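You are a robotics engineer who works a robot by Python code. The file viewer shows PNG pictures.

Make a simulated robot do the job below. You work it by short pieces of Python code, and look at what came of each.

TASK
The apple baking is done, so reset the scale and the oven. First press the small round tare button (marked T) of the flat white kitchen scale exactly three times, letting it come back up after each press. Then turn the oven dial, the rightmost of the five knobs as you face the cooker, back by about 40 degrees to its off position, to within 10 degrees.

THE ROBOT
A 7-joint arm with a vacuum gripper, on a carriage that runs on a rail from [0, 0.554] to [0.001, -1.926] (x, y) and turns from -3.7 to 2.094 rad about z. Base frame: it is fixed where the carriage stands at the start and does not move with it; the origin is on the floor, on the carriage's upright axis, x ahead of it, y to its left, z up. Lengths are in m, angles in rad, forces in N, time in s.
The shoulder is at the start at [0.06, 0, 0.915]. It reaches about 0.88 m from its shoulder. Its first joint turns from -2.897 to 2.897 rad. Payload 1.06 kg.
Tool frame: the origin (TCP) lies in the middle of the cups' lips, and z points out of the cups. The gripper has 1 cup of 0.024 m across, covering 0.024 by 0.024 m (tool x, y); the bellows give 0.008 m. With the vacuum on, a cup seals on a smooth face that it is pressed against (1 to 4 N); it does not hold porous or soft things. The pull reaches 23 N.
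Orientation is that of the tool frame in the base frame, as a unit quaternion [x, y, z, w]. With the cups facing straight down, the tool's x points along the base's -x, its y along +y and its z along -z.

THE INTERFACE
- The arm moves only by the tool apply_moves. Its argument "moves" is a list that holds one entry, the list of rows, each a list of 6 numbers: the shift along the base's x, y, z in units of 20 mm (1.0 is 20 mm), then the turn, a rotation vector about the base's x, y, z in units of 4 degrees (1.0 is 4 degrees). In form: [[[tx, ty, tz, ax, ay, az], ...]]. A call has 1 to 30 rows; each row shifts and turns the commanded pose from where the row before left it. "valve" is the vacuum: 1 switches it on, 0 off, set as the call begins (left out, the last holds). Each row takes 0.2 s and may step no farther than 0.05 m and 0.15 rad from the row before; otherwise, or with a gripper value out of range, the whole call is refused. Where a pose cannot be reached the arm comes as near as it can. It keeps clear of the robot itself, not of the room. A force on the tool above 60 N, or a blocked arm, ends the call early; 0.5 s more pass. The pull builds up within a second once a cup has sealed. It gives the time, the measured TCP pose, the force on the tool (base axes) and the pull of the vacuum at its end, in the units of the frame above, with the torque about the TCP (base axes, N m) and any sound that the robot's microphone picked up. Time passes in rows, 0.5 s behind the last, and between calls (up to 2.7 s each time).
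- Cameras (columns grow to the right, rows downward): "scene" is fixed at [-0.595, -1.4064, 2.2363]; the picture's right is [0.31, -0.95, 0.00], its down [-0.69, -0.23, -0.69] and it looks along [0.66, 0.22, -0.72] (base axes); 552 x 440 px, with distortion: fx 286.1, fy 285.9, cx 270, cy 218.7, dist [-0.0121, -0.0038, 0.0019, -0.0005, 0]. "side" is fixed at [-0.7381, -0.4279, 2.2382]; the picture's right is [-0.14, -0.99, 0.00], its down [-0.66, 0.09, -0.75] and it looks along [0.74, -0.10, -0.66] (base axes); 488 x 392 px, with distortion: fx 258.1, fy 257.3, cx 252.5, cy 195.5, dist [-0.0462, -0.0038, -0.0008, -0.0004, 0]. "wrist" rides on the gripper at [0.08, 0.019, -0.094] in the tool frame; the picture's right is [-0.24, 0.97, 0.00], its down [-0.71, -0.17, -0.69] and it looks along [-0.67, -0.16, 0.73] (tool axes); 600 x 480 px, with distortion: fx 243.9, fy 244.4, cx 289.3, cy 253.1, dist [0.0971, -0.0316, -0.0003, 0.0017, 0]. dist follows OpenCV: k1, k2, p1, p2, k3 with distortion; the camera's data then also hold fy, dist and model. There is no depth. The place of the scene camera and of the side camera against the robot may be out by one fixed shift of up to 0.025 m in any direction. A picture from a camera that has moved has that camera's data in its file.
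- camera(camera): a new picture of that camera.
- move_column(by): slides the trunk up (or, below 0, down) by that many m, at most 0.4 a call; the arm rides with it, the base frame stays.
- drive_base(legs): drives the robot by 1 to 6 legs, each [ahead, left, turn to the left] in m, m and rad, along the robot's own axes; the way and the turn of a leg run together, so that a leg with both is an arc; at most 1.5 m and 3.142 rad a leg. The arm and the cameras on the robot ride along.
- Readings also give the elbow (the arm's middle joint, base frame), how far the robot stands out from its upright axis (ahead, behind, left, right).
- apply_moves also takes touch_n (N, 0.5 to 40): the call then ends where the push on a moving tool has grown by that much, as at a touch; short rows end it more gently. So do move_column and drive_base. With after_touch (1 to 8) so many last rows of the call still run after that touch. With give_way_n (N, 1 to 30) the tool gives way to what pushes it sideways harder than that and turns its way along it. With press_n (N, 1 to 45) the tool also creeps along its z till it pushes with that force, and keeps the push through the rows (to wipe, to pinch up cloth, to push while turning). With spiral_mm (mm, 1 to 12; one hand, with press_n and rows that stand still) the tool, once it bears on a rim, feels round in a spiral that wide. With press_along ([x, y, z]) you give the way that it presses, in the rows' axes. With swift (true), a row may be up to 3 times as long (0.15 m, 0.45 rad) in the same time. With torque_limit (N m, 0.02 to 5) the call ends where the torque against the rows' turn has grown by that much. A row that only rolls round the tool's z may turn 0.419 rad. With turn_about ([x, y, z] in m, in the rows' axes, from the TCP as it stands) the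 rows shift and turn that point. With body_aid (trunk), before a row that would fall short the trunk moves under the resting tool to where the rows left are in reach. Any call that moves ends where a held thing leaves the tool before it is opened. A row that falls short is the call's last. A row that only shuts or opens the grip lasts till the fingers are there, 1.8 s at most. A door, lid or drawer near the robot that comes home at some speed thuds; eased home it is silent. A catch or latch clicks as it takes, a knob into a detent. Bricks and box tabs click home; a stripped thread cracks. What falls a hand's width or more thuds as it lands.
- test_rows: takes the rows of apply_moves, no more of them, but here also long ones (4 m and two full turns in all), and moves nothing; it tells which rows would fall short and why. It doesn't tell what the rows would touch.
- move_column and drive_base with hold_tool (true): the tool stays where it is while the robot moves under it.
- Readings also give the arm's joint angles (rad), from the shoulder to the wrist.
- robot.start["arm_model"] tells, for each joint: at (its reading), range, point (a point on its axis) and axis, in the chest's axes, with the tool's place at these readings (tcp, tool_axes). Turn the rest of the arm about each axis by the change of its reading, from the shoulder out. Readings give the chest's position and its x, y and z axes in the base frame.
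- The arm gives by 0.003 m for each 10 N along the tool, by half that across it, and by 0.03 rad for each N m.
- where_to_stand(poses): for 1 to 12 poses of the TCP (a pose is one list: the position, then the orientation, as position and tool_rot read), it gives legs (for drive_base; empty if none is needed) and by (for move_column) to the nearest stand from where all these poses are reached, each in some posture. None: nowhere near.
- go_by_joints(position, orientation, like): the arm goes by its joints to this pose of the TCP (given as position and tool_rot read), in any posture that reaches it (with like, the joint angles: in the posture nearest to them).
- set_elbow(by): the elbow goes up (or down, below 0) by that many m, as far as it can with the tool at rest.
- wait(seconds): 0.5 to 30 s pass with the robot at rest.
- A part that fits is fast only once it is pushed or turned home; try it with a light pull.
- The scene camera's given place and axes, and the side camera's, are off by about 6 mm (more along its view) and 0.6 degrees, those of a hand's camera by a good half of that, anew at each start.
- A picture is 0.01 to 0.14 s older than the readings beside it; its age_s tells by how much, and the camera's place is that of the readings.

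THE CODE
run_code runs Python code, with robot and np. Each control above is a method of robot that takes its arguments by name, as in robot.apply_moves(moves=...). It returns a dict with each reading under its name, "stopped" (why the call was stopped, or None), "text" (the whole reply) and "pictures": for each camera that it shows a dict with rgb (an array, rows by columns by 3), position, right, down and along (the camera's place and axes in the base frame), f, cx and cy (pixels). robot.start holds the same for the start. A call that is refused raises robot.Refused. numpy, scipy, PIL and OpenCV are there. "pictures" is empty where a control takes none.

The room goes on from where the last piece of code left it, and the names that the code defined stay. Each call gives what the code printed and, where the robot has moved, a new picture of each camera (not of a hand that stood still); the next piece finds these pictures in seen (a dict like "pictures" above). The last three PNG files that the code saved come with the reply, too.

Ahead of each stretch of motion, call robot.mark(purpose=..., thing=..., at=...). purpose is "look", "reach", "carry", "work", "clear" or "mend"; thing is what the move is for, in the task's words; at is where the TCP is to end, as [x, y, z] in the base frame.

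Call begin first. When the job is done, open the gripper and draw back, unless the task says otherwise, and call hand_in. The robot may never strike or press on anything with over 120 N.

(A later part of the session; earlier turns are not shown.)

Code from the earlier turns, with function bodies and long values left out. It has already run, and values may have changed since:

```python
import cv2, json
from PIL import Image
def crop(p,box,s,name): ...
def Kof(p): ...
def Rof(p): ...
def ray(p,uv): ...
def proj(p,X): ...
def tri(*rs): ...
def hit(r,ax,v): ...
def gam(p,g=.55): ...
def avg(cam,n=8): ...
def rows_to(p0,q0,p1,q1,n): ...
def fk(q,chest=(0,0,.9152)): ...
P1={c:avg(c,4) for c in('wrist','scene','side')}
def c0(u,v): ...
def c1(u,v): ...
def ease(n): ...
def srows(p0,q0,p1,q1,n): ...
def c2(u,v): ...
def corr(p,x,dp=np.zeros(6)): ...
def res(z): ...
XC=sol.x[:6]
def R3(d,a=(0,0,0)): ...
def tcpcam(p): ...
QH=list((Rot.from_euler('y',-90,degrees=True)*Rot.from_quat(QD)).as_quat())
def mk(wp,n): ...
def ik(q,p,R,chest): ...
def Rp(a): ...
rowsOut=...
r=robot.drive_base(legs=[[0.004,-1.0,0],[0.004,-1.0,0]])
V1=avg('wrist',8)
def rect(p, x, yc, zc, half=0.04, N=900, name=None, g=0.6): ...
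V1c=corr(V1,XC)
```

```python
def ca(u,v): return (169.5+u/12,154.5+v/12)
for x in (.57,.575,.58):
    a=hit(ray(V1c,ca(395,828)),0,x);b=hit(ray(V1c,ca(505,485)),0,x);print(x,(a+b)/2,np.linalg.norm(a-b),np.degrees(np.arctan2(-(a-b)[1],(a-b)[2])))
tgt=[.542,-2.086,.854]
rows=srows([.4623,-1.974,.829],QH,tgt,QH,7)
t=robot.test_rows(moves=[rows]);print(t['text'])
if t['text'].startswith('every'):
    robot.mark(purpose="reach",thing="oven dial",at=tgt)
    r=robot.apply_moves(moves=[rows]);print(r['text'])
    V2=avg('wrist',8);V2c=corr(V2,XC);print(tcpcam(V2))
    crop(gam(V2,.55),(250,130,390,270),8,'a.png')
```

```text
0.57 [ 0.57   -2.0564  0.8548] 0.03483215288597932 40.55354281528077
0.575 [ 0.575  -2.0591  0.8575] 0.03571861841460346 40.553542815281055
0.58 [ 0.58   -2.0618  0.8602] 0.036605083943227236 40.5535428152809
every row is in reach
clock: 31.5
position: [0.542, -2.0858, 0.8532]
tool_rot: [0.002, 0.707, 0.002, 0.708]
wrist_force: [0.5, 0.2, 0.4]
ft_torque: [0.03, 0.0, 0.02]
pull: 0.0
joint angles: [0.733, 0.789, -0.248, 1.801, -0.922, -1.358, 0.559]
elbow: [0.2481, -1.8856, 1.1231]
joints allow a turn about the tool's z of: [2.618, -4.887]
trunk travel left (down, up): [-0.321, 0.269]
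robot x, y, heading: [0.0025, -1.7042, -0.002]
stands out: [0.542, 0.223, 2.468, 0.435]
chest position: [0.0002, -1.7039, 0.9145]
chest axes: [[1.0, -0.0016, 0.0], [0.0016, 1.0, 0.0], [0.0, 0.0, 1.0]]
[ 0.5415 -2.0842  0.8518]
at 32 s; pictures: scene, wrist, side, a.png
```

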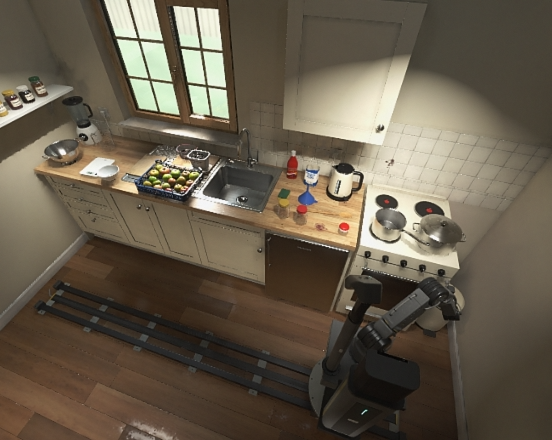

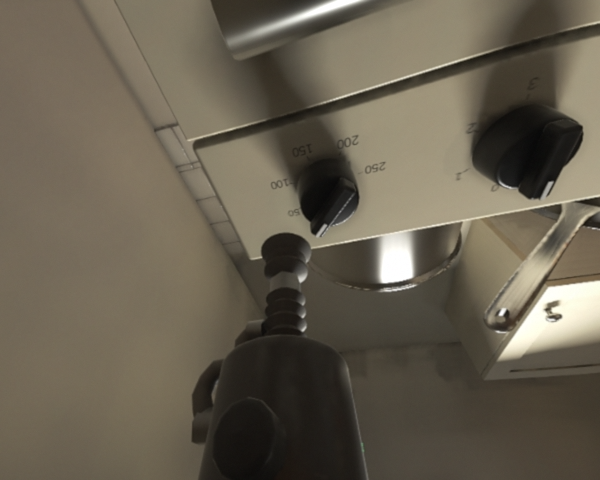

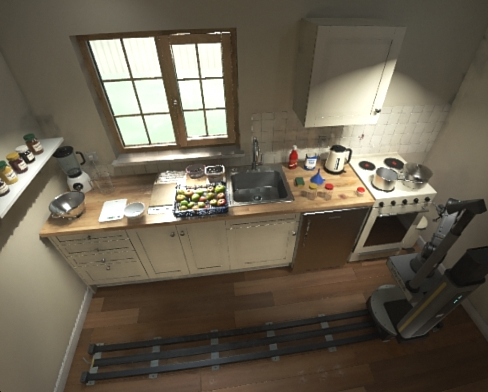

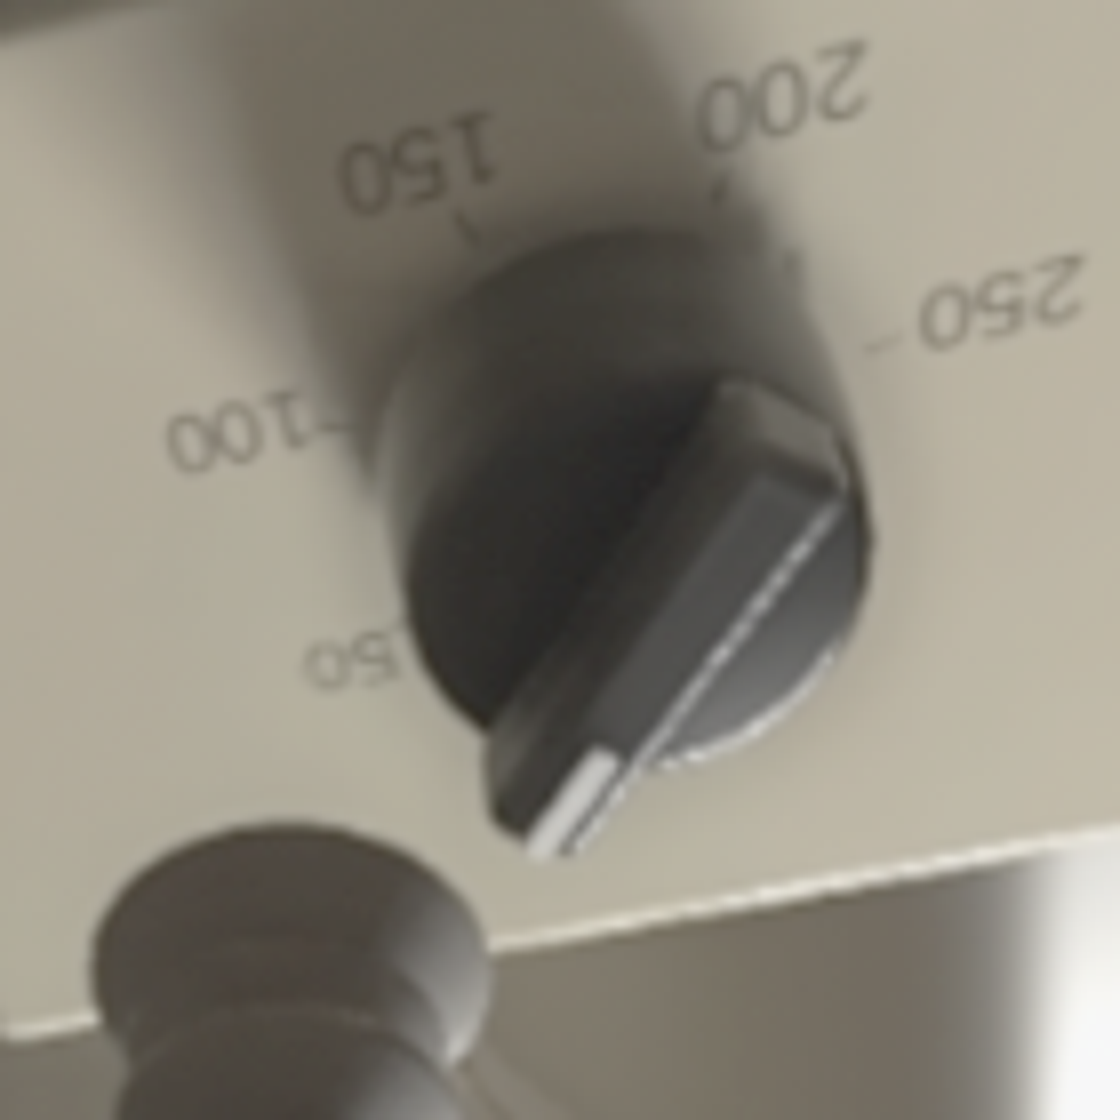

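```python
def cb(u,v): return (249.5+u/8,129.5+v/8)
pr={'ptr_tip':((395,828),(541,852)),'ptr_in':((417,738),(606,752)),'150':((255,190),(418,163)),'200':((578,145),(783,97)),'250':((850,330),(1000,303)),'100':((158,432),(245,432)),
'bar_base_a':((480,398),(728,380)),'bar_base_b':((568,440),(828,428)),'bar_top_end':((503,492),(795,490))}
for k,(a,b) in pr.items(): print(k,tri(ray(V1c,ca(*a)),ray(V2c,cb(*b))))
print('corner',tri(ray(V1c,(179,242.5)),ray(V2c,cb(5,1038))))
print('handle end',tri(ray(V1c,(88,120)),ray(V2c,(222,25))))
rect(V2c,.607,-2.06,.857,.05,name='a.png');
crop(gam(V2,.5),(465,90,595,215),8,'b.png')
```

```text
ptr_tip (array([ 0.5712, -2.0688,  0.8694]), [0.0005657397747850353, 0.0005657397747847759])
ptr_in (array([ 0.5711, -2.0627,  0.8614]), [0.0002829136079506338, 0.0002829136079506268])
150 (array([ 0.605 , -2.069 ,  0.8295]), [6.923581084651223e-05, 6.923581084657627e-05])
200 (array([ 0.6046, -2.0421,  0.8317]), [7.530827835776306e-06, 7.530827835834274e-06])
250 (array([ 0.6041, -2.0269,  0.8512]), [0.0001378069992176399, 0.00013780699921751263])
100 (array([ 0.6039, -2.0873,  0.8466]), [0.00015266145309973921, 0.00015266145309973116])
bar_base_a (array([ 0.5834, -2.05  ,  0.841 ]), [0.0003060195386242059, 0.0003060195386242931])
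bar_base_b (array([ 0.5806, -2.0439,  0.8447]), [0.0004533803489099723, 0.0004533803489099228])
bar_top_end (array([ 0.5733, -2.0473,  0.8443]), [0.0005935516591753385, 0.0005935516591753063])
corner (array([ 0.6097, -2.1335,  0.9128]), [0.0007993799367242016, 0.0007993799367241945])
handle end (array([ 0.5438, -2.0812,  0.7686]), [0.0021291811506037495, 0.0021291811506035183])
at 32 s; pictures: a.png, b.png
```

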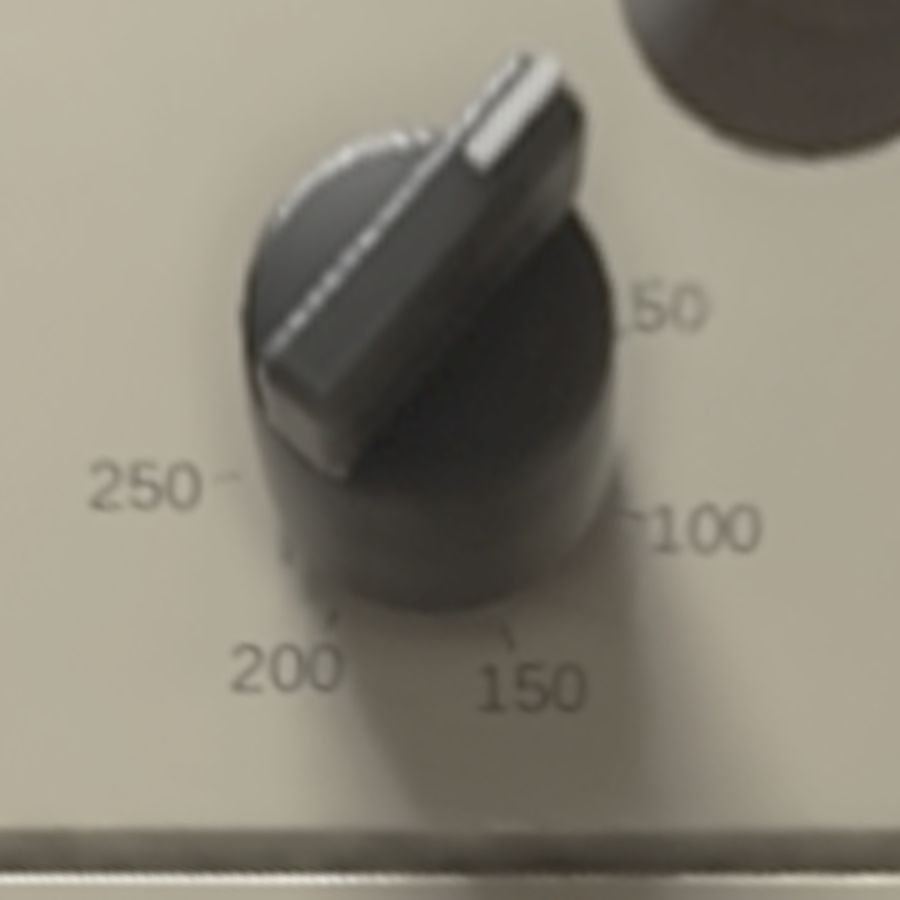

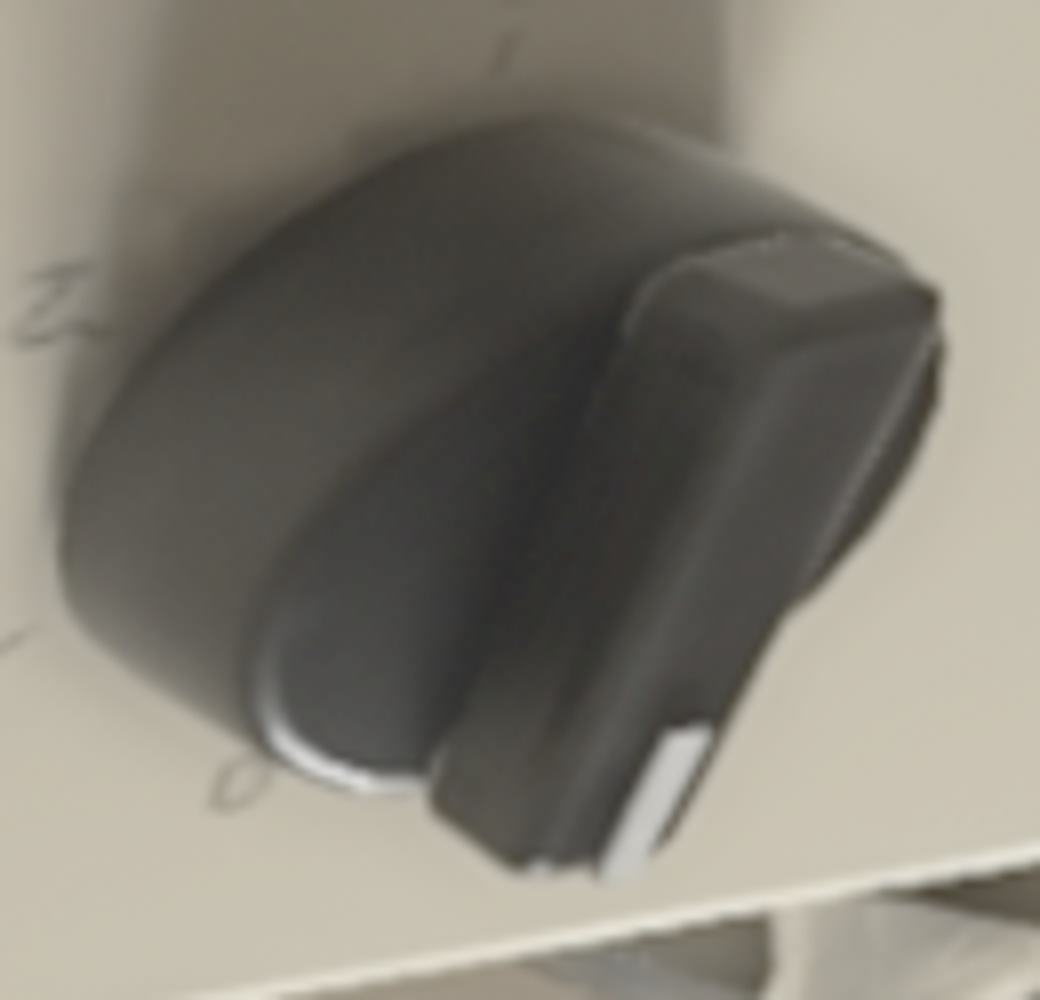

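```python
a=hit(ray(V2c,cb(541,852)),0,.572);b=hit(ray(V2c,cb(795,490)),0,.572);print(a,b,(a+b)/2,np.degrees(np.arctan2(-(a-b)[1],(a-b)[2])))
def circ(P):
    A=np.c_[2*P,np.ones(len(P))];s=np.linalg.lstsq(A,(P**2).sum(1),rcond=None)[0];return s[:2],np.sqrt(s[2]+s[0]**2+s[1]**2)
print('ticks',circ(np.array([hit(ray(V2c,cb(*u)),0,.6045)[1:] for u in [(882,343),(720,190),(468,230),(332,430),(402,630)]])))
print('face',circ(np.array([hit(ray(V2c,cb(*u)),0,.585)[1:] for u in [(407,590),(425,670),(480,730),(660,770),(760,740),(840,660),(873,545),(450,490)]])))
KC=np.array([.580,-2.058,.8565])
def kp(th,u,w):
    t=np.radians(th);return KC+np.array([0,-(u*np.sin(t)+w*np.cos(t)),u*np.cos(t)-w*np.sin(t)])
cur=tcpcam(V2);tgt=kp(40,.013,.0205);d=tgt-cur;print(tgt,d)
rows=[R3((d[0]/8,d[1]/4,d[2]/4))]*4+[R3((d[0]/8,0,0))]*4
robot.mark(purpose="reach",thing="oven dial",at=list(map(float,tgt)))
r=robot.apply_moves(moves=[rows],touch_n=3);print(r['text'])
V3=avg('wrist',8);V3c=corr(V3,XC);print(tcpcam(V3))
crop(gam(V3,.55),(240,160,390,300),7,'a.png')
rect(V3c,.572,-2.062,.857,.04,name='b.png');
```

```text
[ 0.572  -2.0691  0.8708] [ 0.572  -2.0476  0.8442] [ 0.572  -2.0583  0.8575] 38.93688386597892
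ticks (array([-2.0587,  0.8573]), np.float64(0.02328848983190275))
face (array([-2.0581,  0.8578]), np.float64(0.01769880999450467))
[ 0.58   -2.0821  0.8533] [0.0385 0.0022 0.0015]
clock: 33.5
position: [0.5802, -2.0854, 0.8553]
tool_rot: [0.001, 0.707, 0.001, 0.708]
wrist_force: [0.7, 0.2, 0.5]
ft_torque: [-0.01, 0.0, 0.0]
pull: 0.1
joint angles: [0.698, 0.827, -0.222, 1.702, -0.887, -1.281, 0.586]
elbow: [0.259, -1.8824, 1.114]
joints allow a turn about the tool's z of: [2.618, -4.887]
trunk travel left (down, up): [-0.321, 0.269]
robot x, y, heading: [0.0025, -1.7042, -0.002]
stands out: [0.581, 0.223, 2.468, 0.435]
chest position: [0.0003, -1.704, 0.9145]
chest axes: [[1.0, -0.0016, 0.0], [0.0016, 1.0, 0.0], [0.0, 0.0, 1.0]]
[ 0.5809 -2.0851  0.856 ]
at 34 s; pictures: scene, wrist, side, a.png, b.png
```

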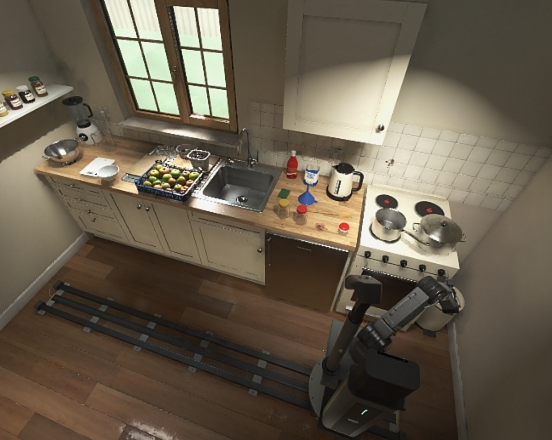

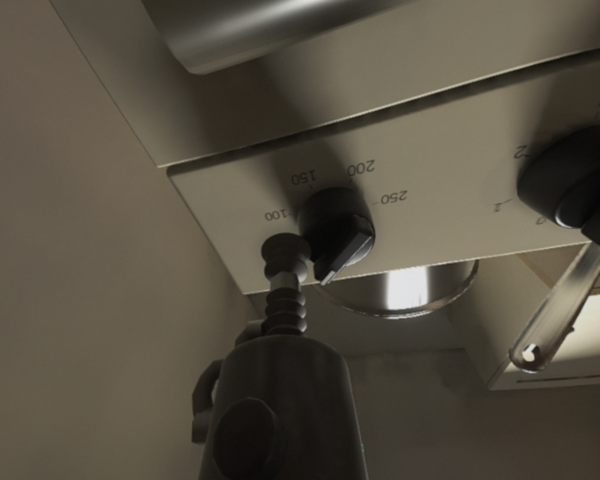

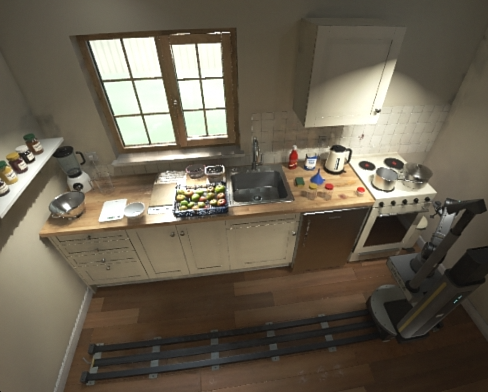

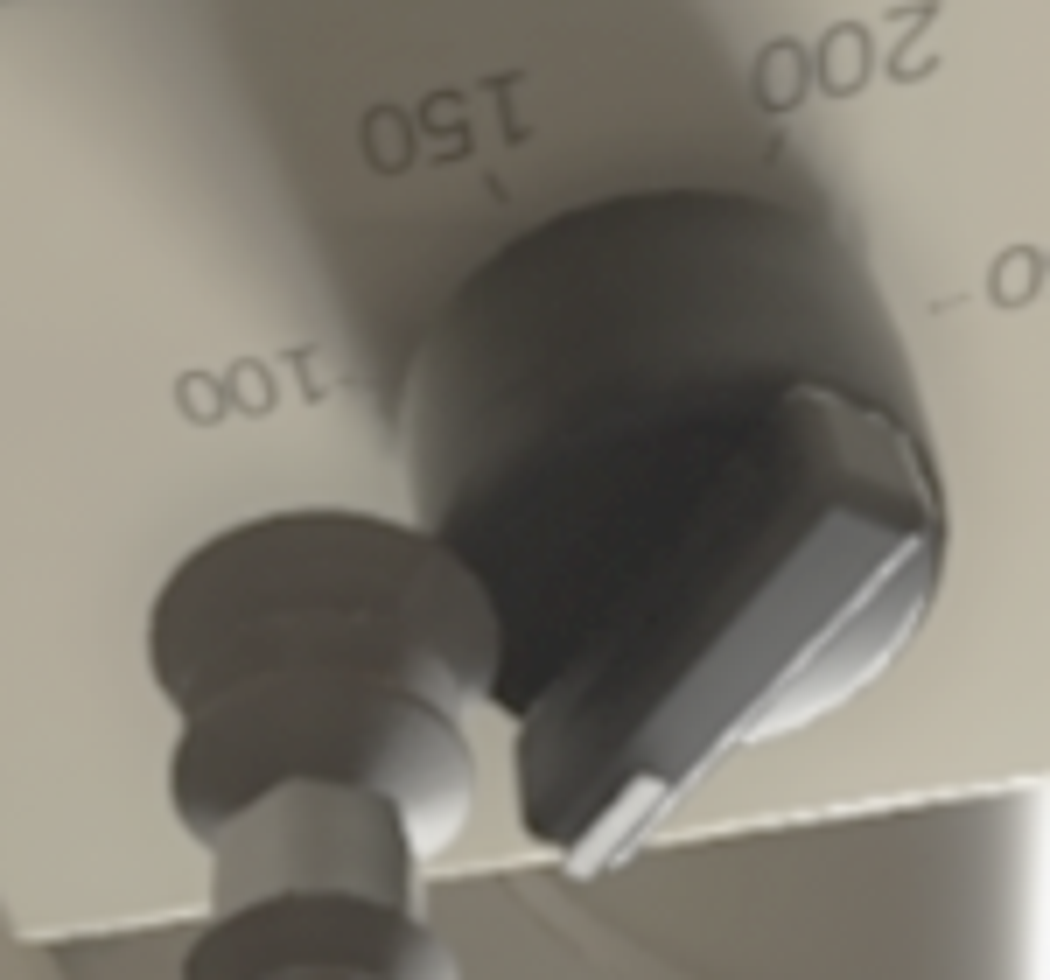

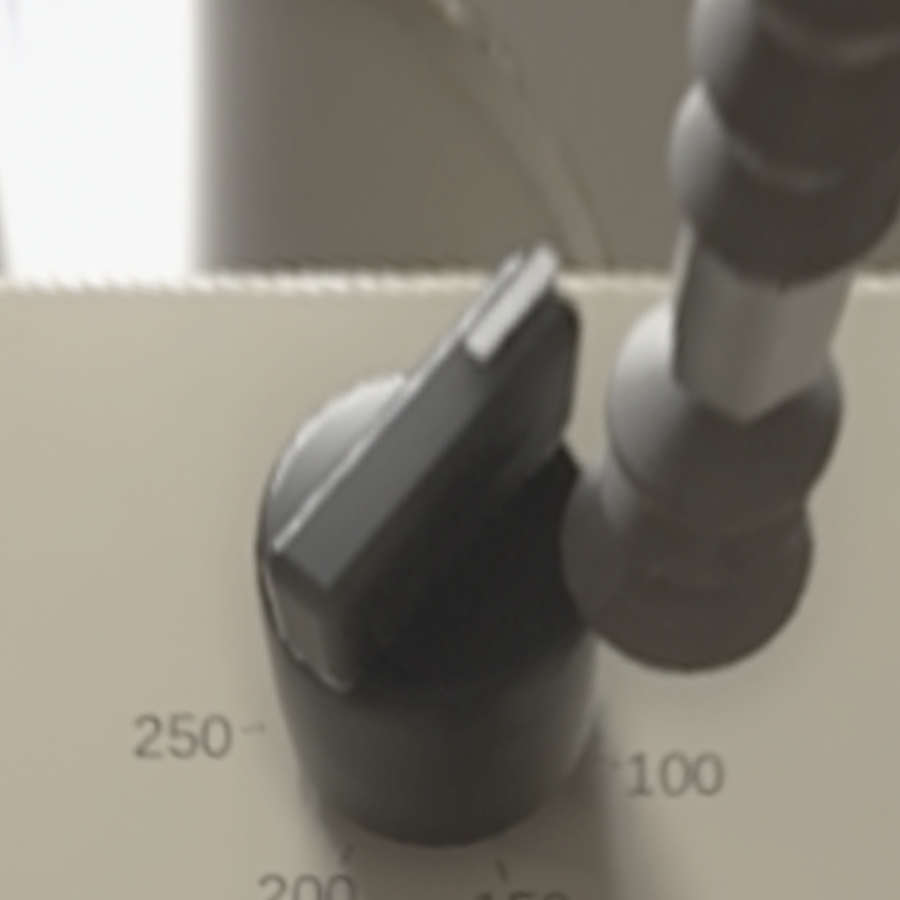

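```python
seq=[(39,.0127,.0228),(39,.0129,.0203),(38,.013,.0180)]+[(a,.013,.0173) for a in (34,30,26,22,18,14,10,7)]
rows=[R3(kp(*b)-kp(*a),(b[0]-a[0],0,0)) for a,b in zip(seq,seq[1:])]
t=robot.test_rows(moves=[rows]);print(t['text'])
robot.mark(purpose="work",thing="oven dial",at=list(map(float,kp(0,.013,.0173))))
r=robot.apply_moves(moves=[rows],touch_n=14);print(r['text'])
V4=avg('wrist',8);V4c=corr(V4,XC);print(tcpcam(V4))
crop(gam(V4,.55),(240,160,390,300),7,'a.png')
rect(V4c,.572,-2.062,.857,.04,name='b.png');
```

```text
every row is in reach
clock: 35.9
position: [0.5789, -2.0779, 0.8705]
tool_rot: [-0.195, 0.679, -0.193, 0.681]
wrist_force: [-0.4, -0.4, 0.5]
ft_torque: [0.0, -0.04, 0.01]
pull: 0.1
joint angles: [0.614, 0.796, -0.318, 1.737, -0.857, -1.311, 0.066]
elbow: [0.2652, -1.8671, 1.1205]
joints allow a turn about the tool's z of: [3.142, -4.363]
trunk travel left (down, up): [-0.321, 0.269]
robot x, y, heading: [0.0025, -1.7042, -0.002]
stands out: [0.579, 0.223, 2.468, 0.433]
chest position: [0.0002, -1.7039, 0.9145]
chest axes: [[1.0, -0.0016, 0.0], [0.0016, 1.0, -0.0001], [0.0, 0.0001, 1.0]]
[ 0.5787 -2.0762  0.8695]
at 36 s; pictures: scene, wrist, side, a.png, b.png
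```

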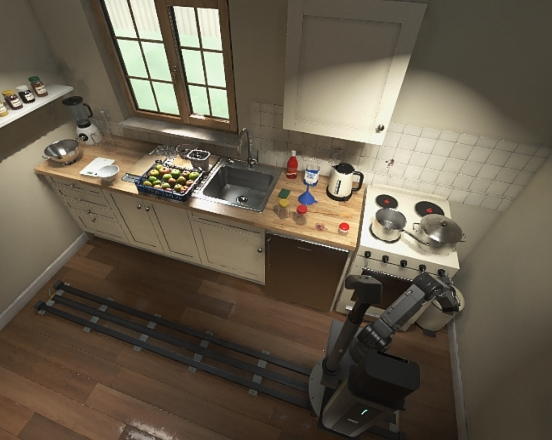

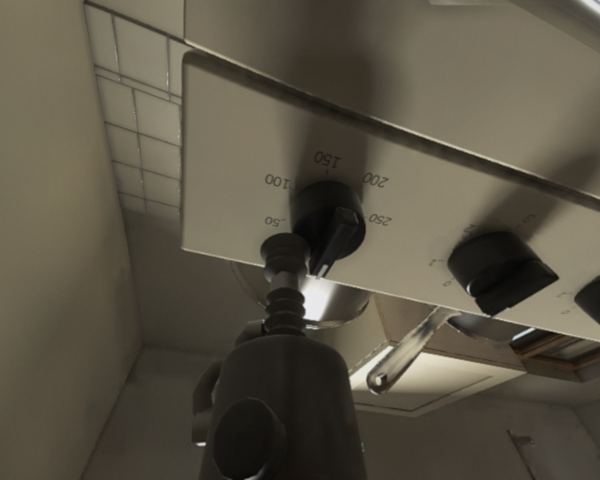

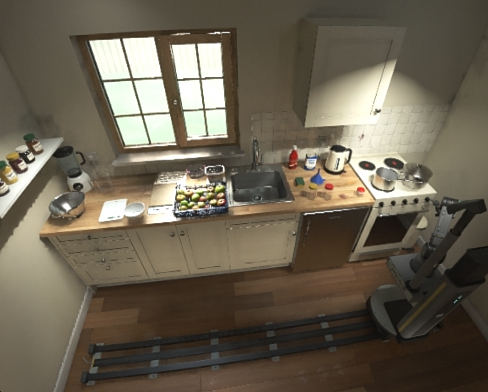

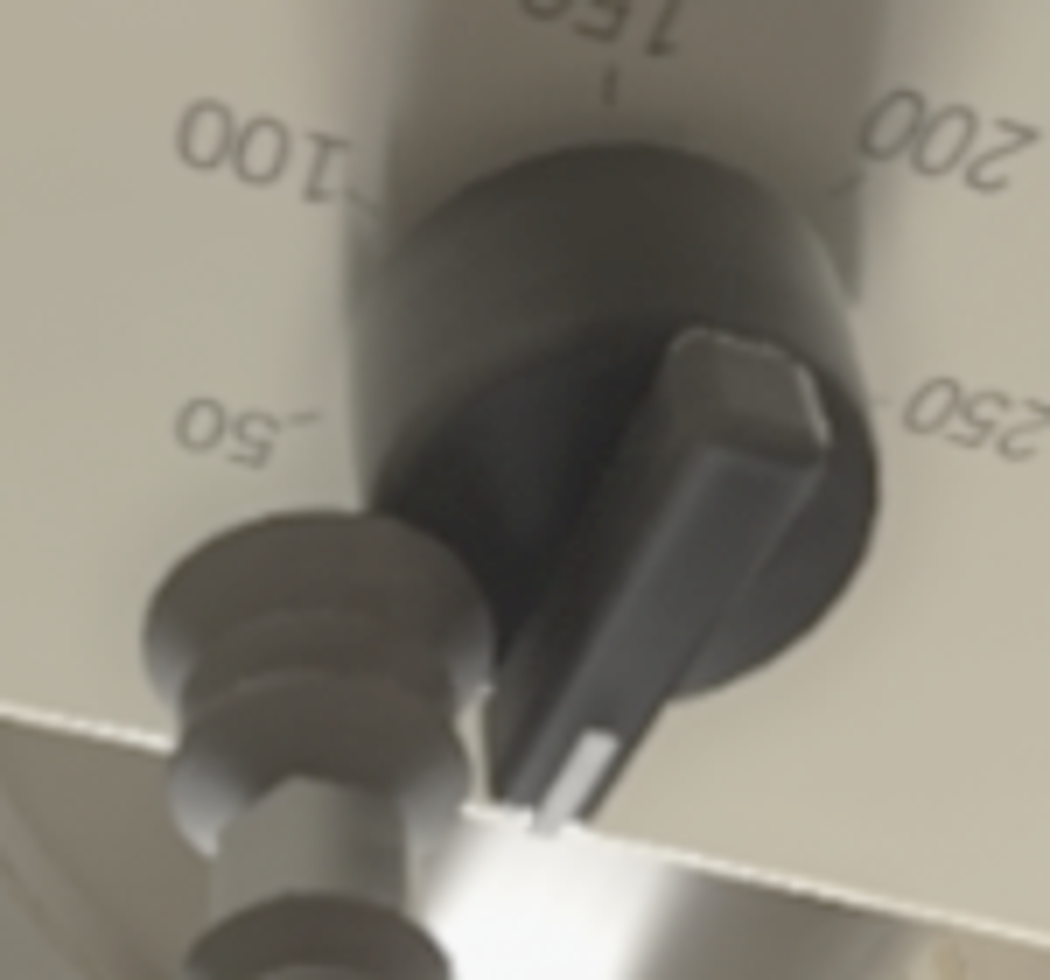

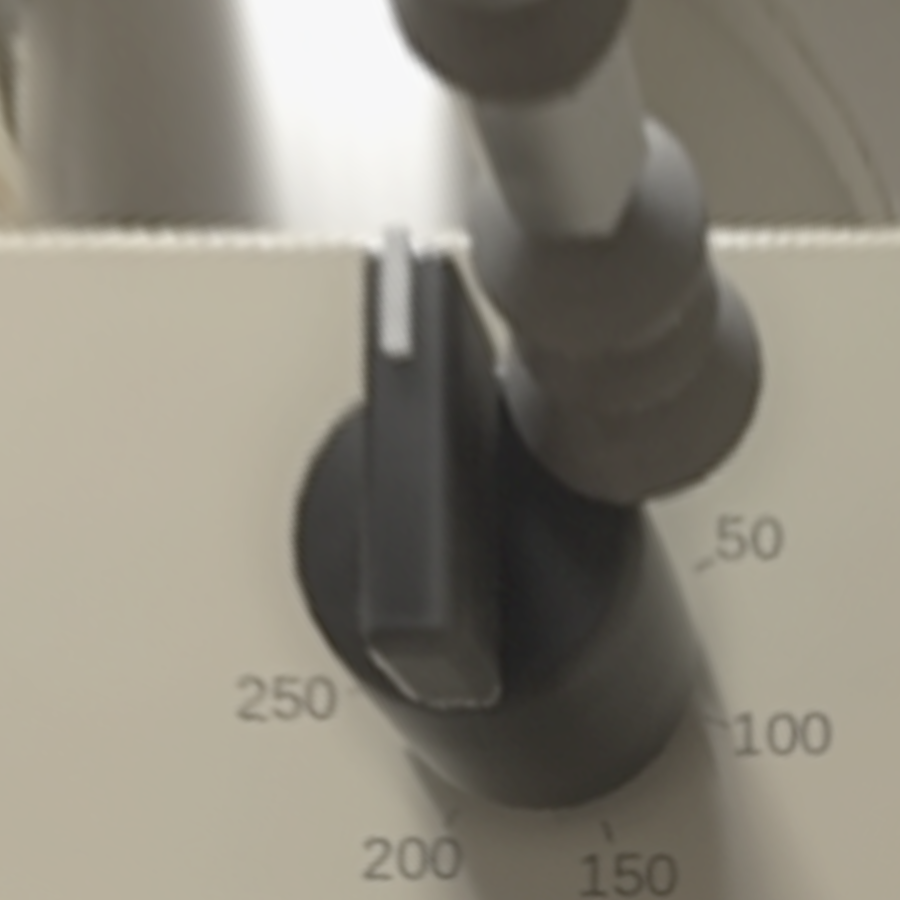

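```python
rows=[R3((-.002,-.002,0)),R3((-.007,-.002,0)),R3((-.016,-.001,0)),R3((-.028,0,0)),R3((-.03,0,0)),R3((-.022,0,0)),R3((-.011,0,0))]
t=robot.test_rows(moves=[rows]);print(t['text'])
robot.mark(purpose="clear",thing="oven dial",at=[.463,-2.082,.87])
r=robot.apply_moves(moves=[rows],valve=0);print(r['text'])
V5=avg('wrist',8);V5c=corr(V5,XC)
rect(V5c,.572,-2.01,.857,.09,N=1000,name='a.png');
SD2=avg('side',6);SC2=avg('scene',6)
im=np.hstack([P1['side']['rgb'][185:235,90:160],SD2['rgb'][185:235,90:160]]);crop(im,(0,0,140,50),9,'b.png')
```

```text
every row is in reach
clock: 37.7
position: [0.4632, -2.0834, 0.8716]
tool_rot: [-0.195, 0.68, -0.192, 0.68]
wrist_force: [-0.3, 0.7, 0.2]
ft_torque: [-0.01, -0.03, -0.02]
pull: 0.0
joint angles: [0.733, 0.693, -0.403, 1.983, -1.004, -1.522, 0.005]
elbow: [0.229, -1.8761, 1.1499]
joints allow a turn about the tool's z of: [3.142, -3.665]
trunk travel left (down, up): [-0.321, 0.269]
robot x, y, heading: [0.0025, -1.7042, -0.002]
stands out: [0.463, 0.223, 2.468, 0.433]
chest position: [0.0003, -1.704, 0.9145]
chest axes: [[1.0, -0.0016, 0.0], [0.0016, 1.0, 0.0], [0.0, 0.0, 1.0]]
at 38 s; pictures: scene, wrist, side, a.png, b.png
```

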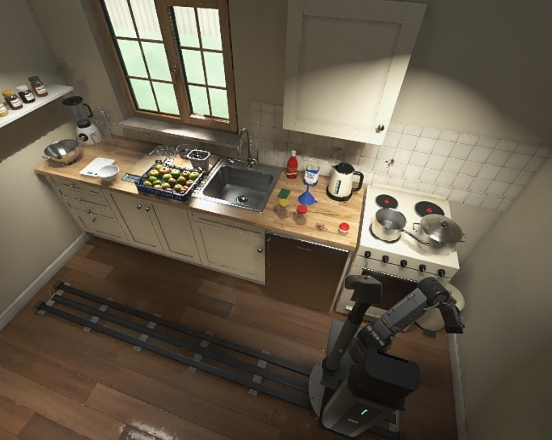

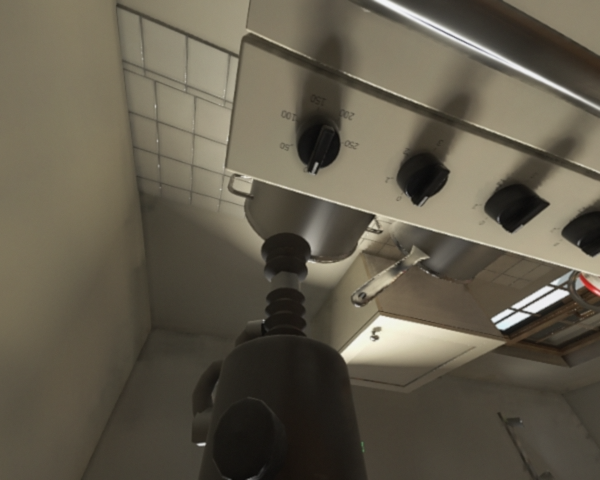

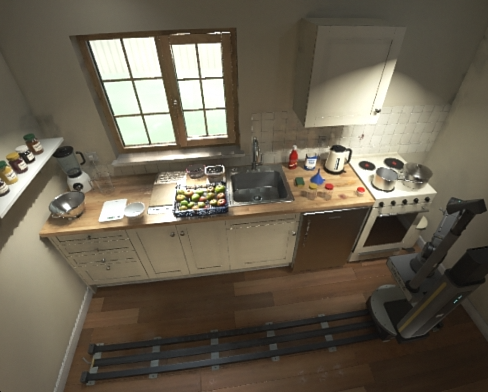

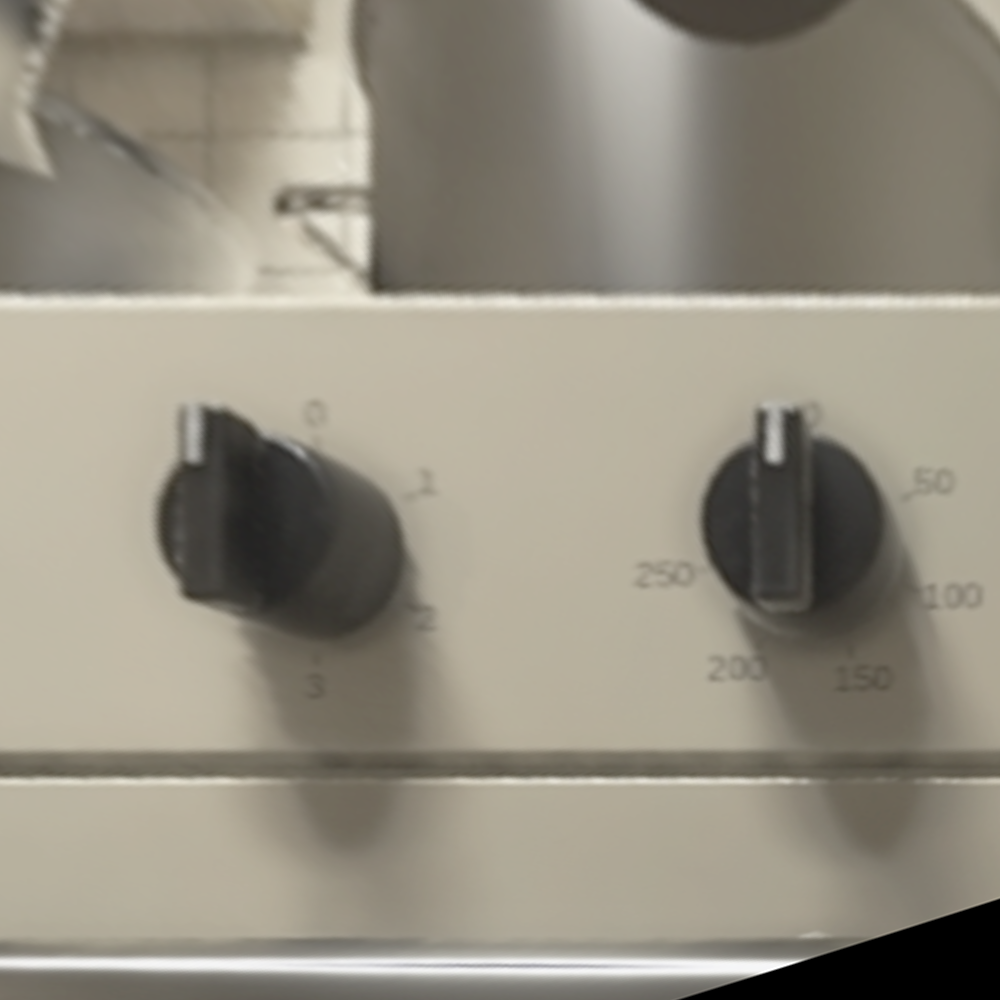

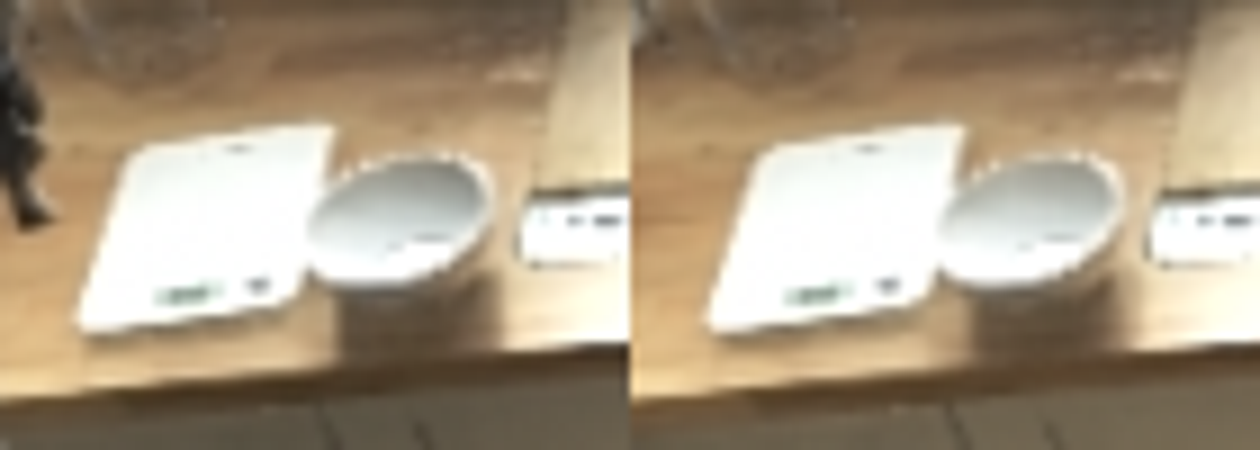

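Request:
hand_in()

```text
Handed in.
```

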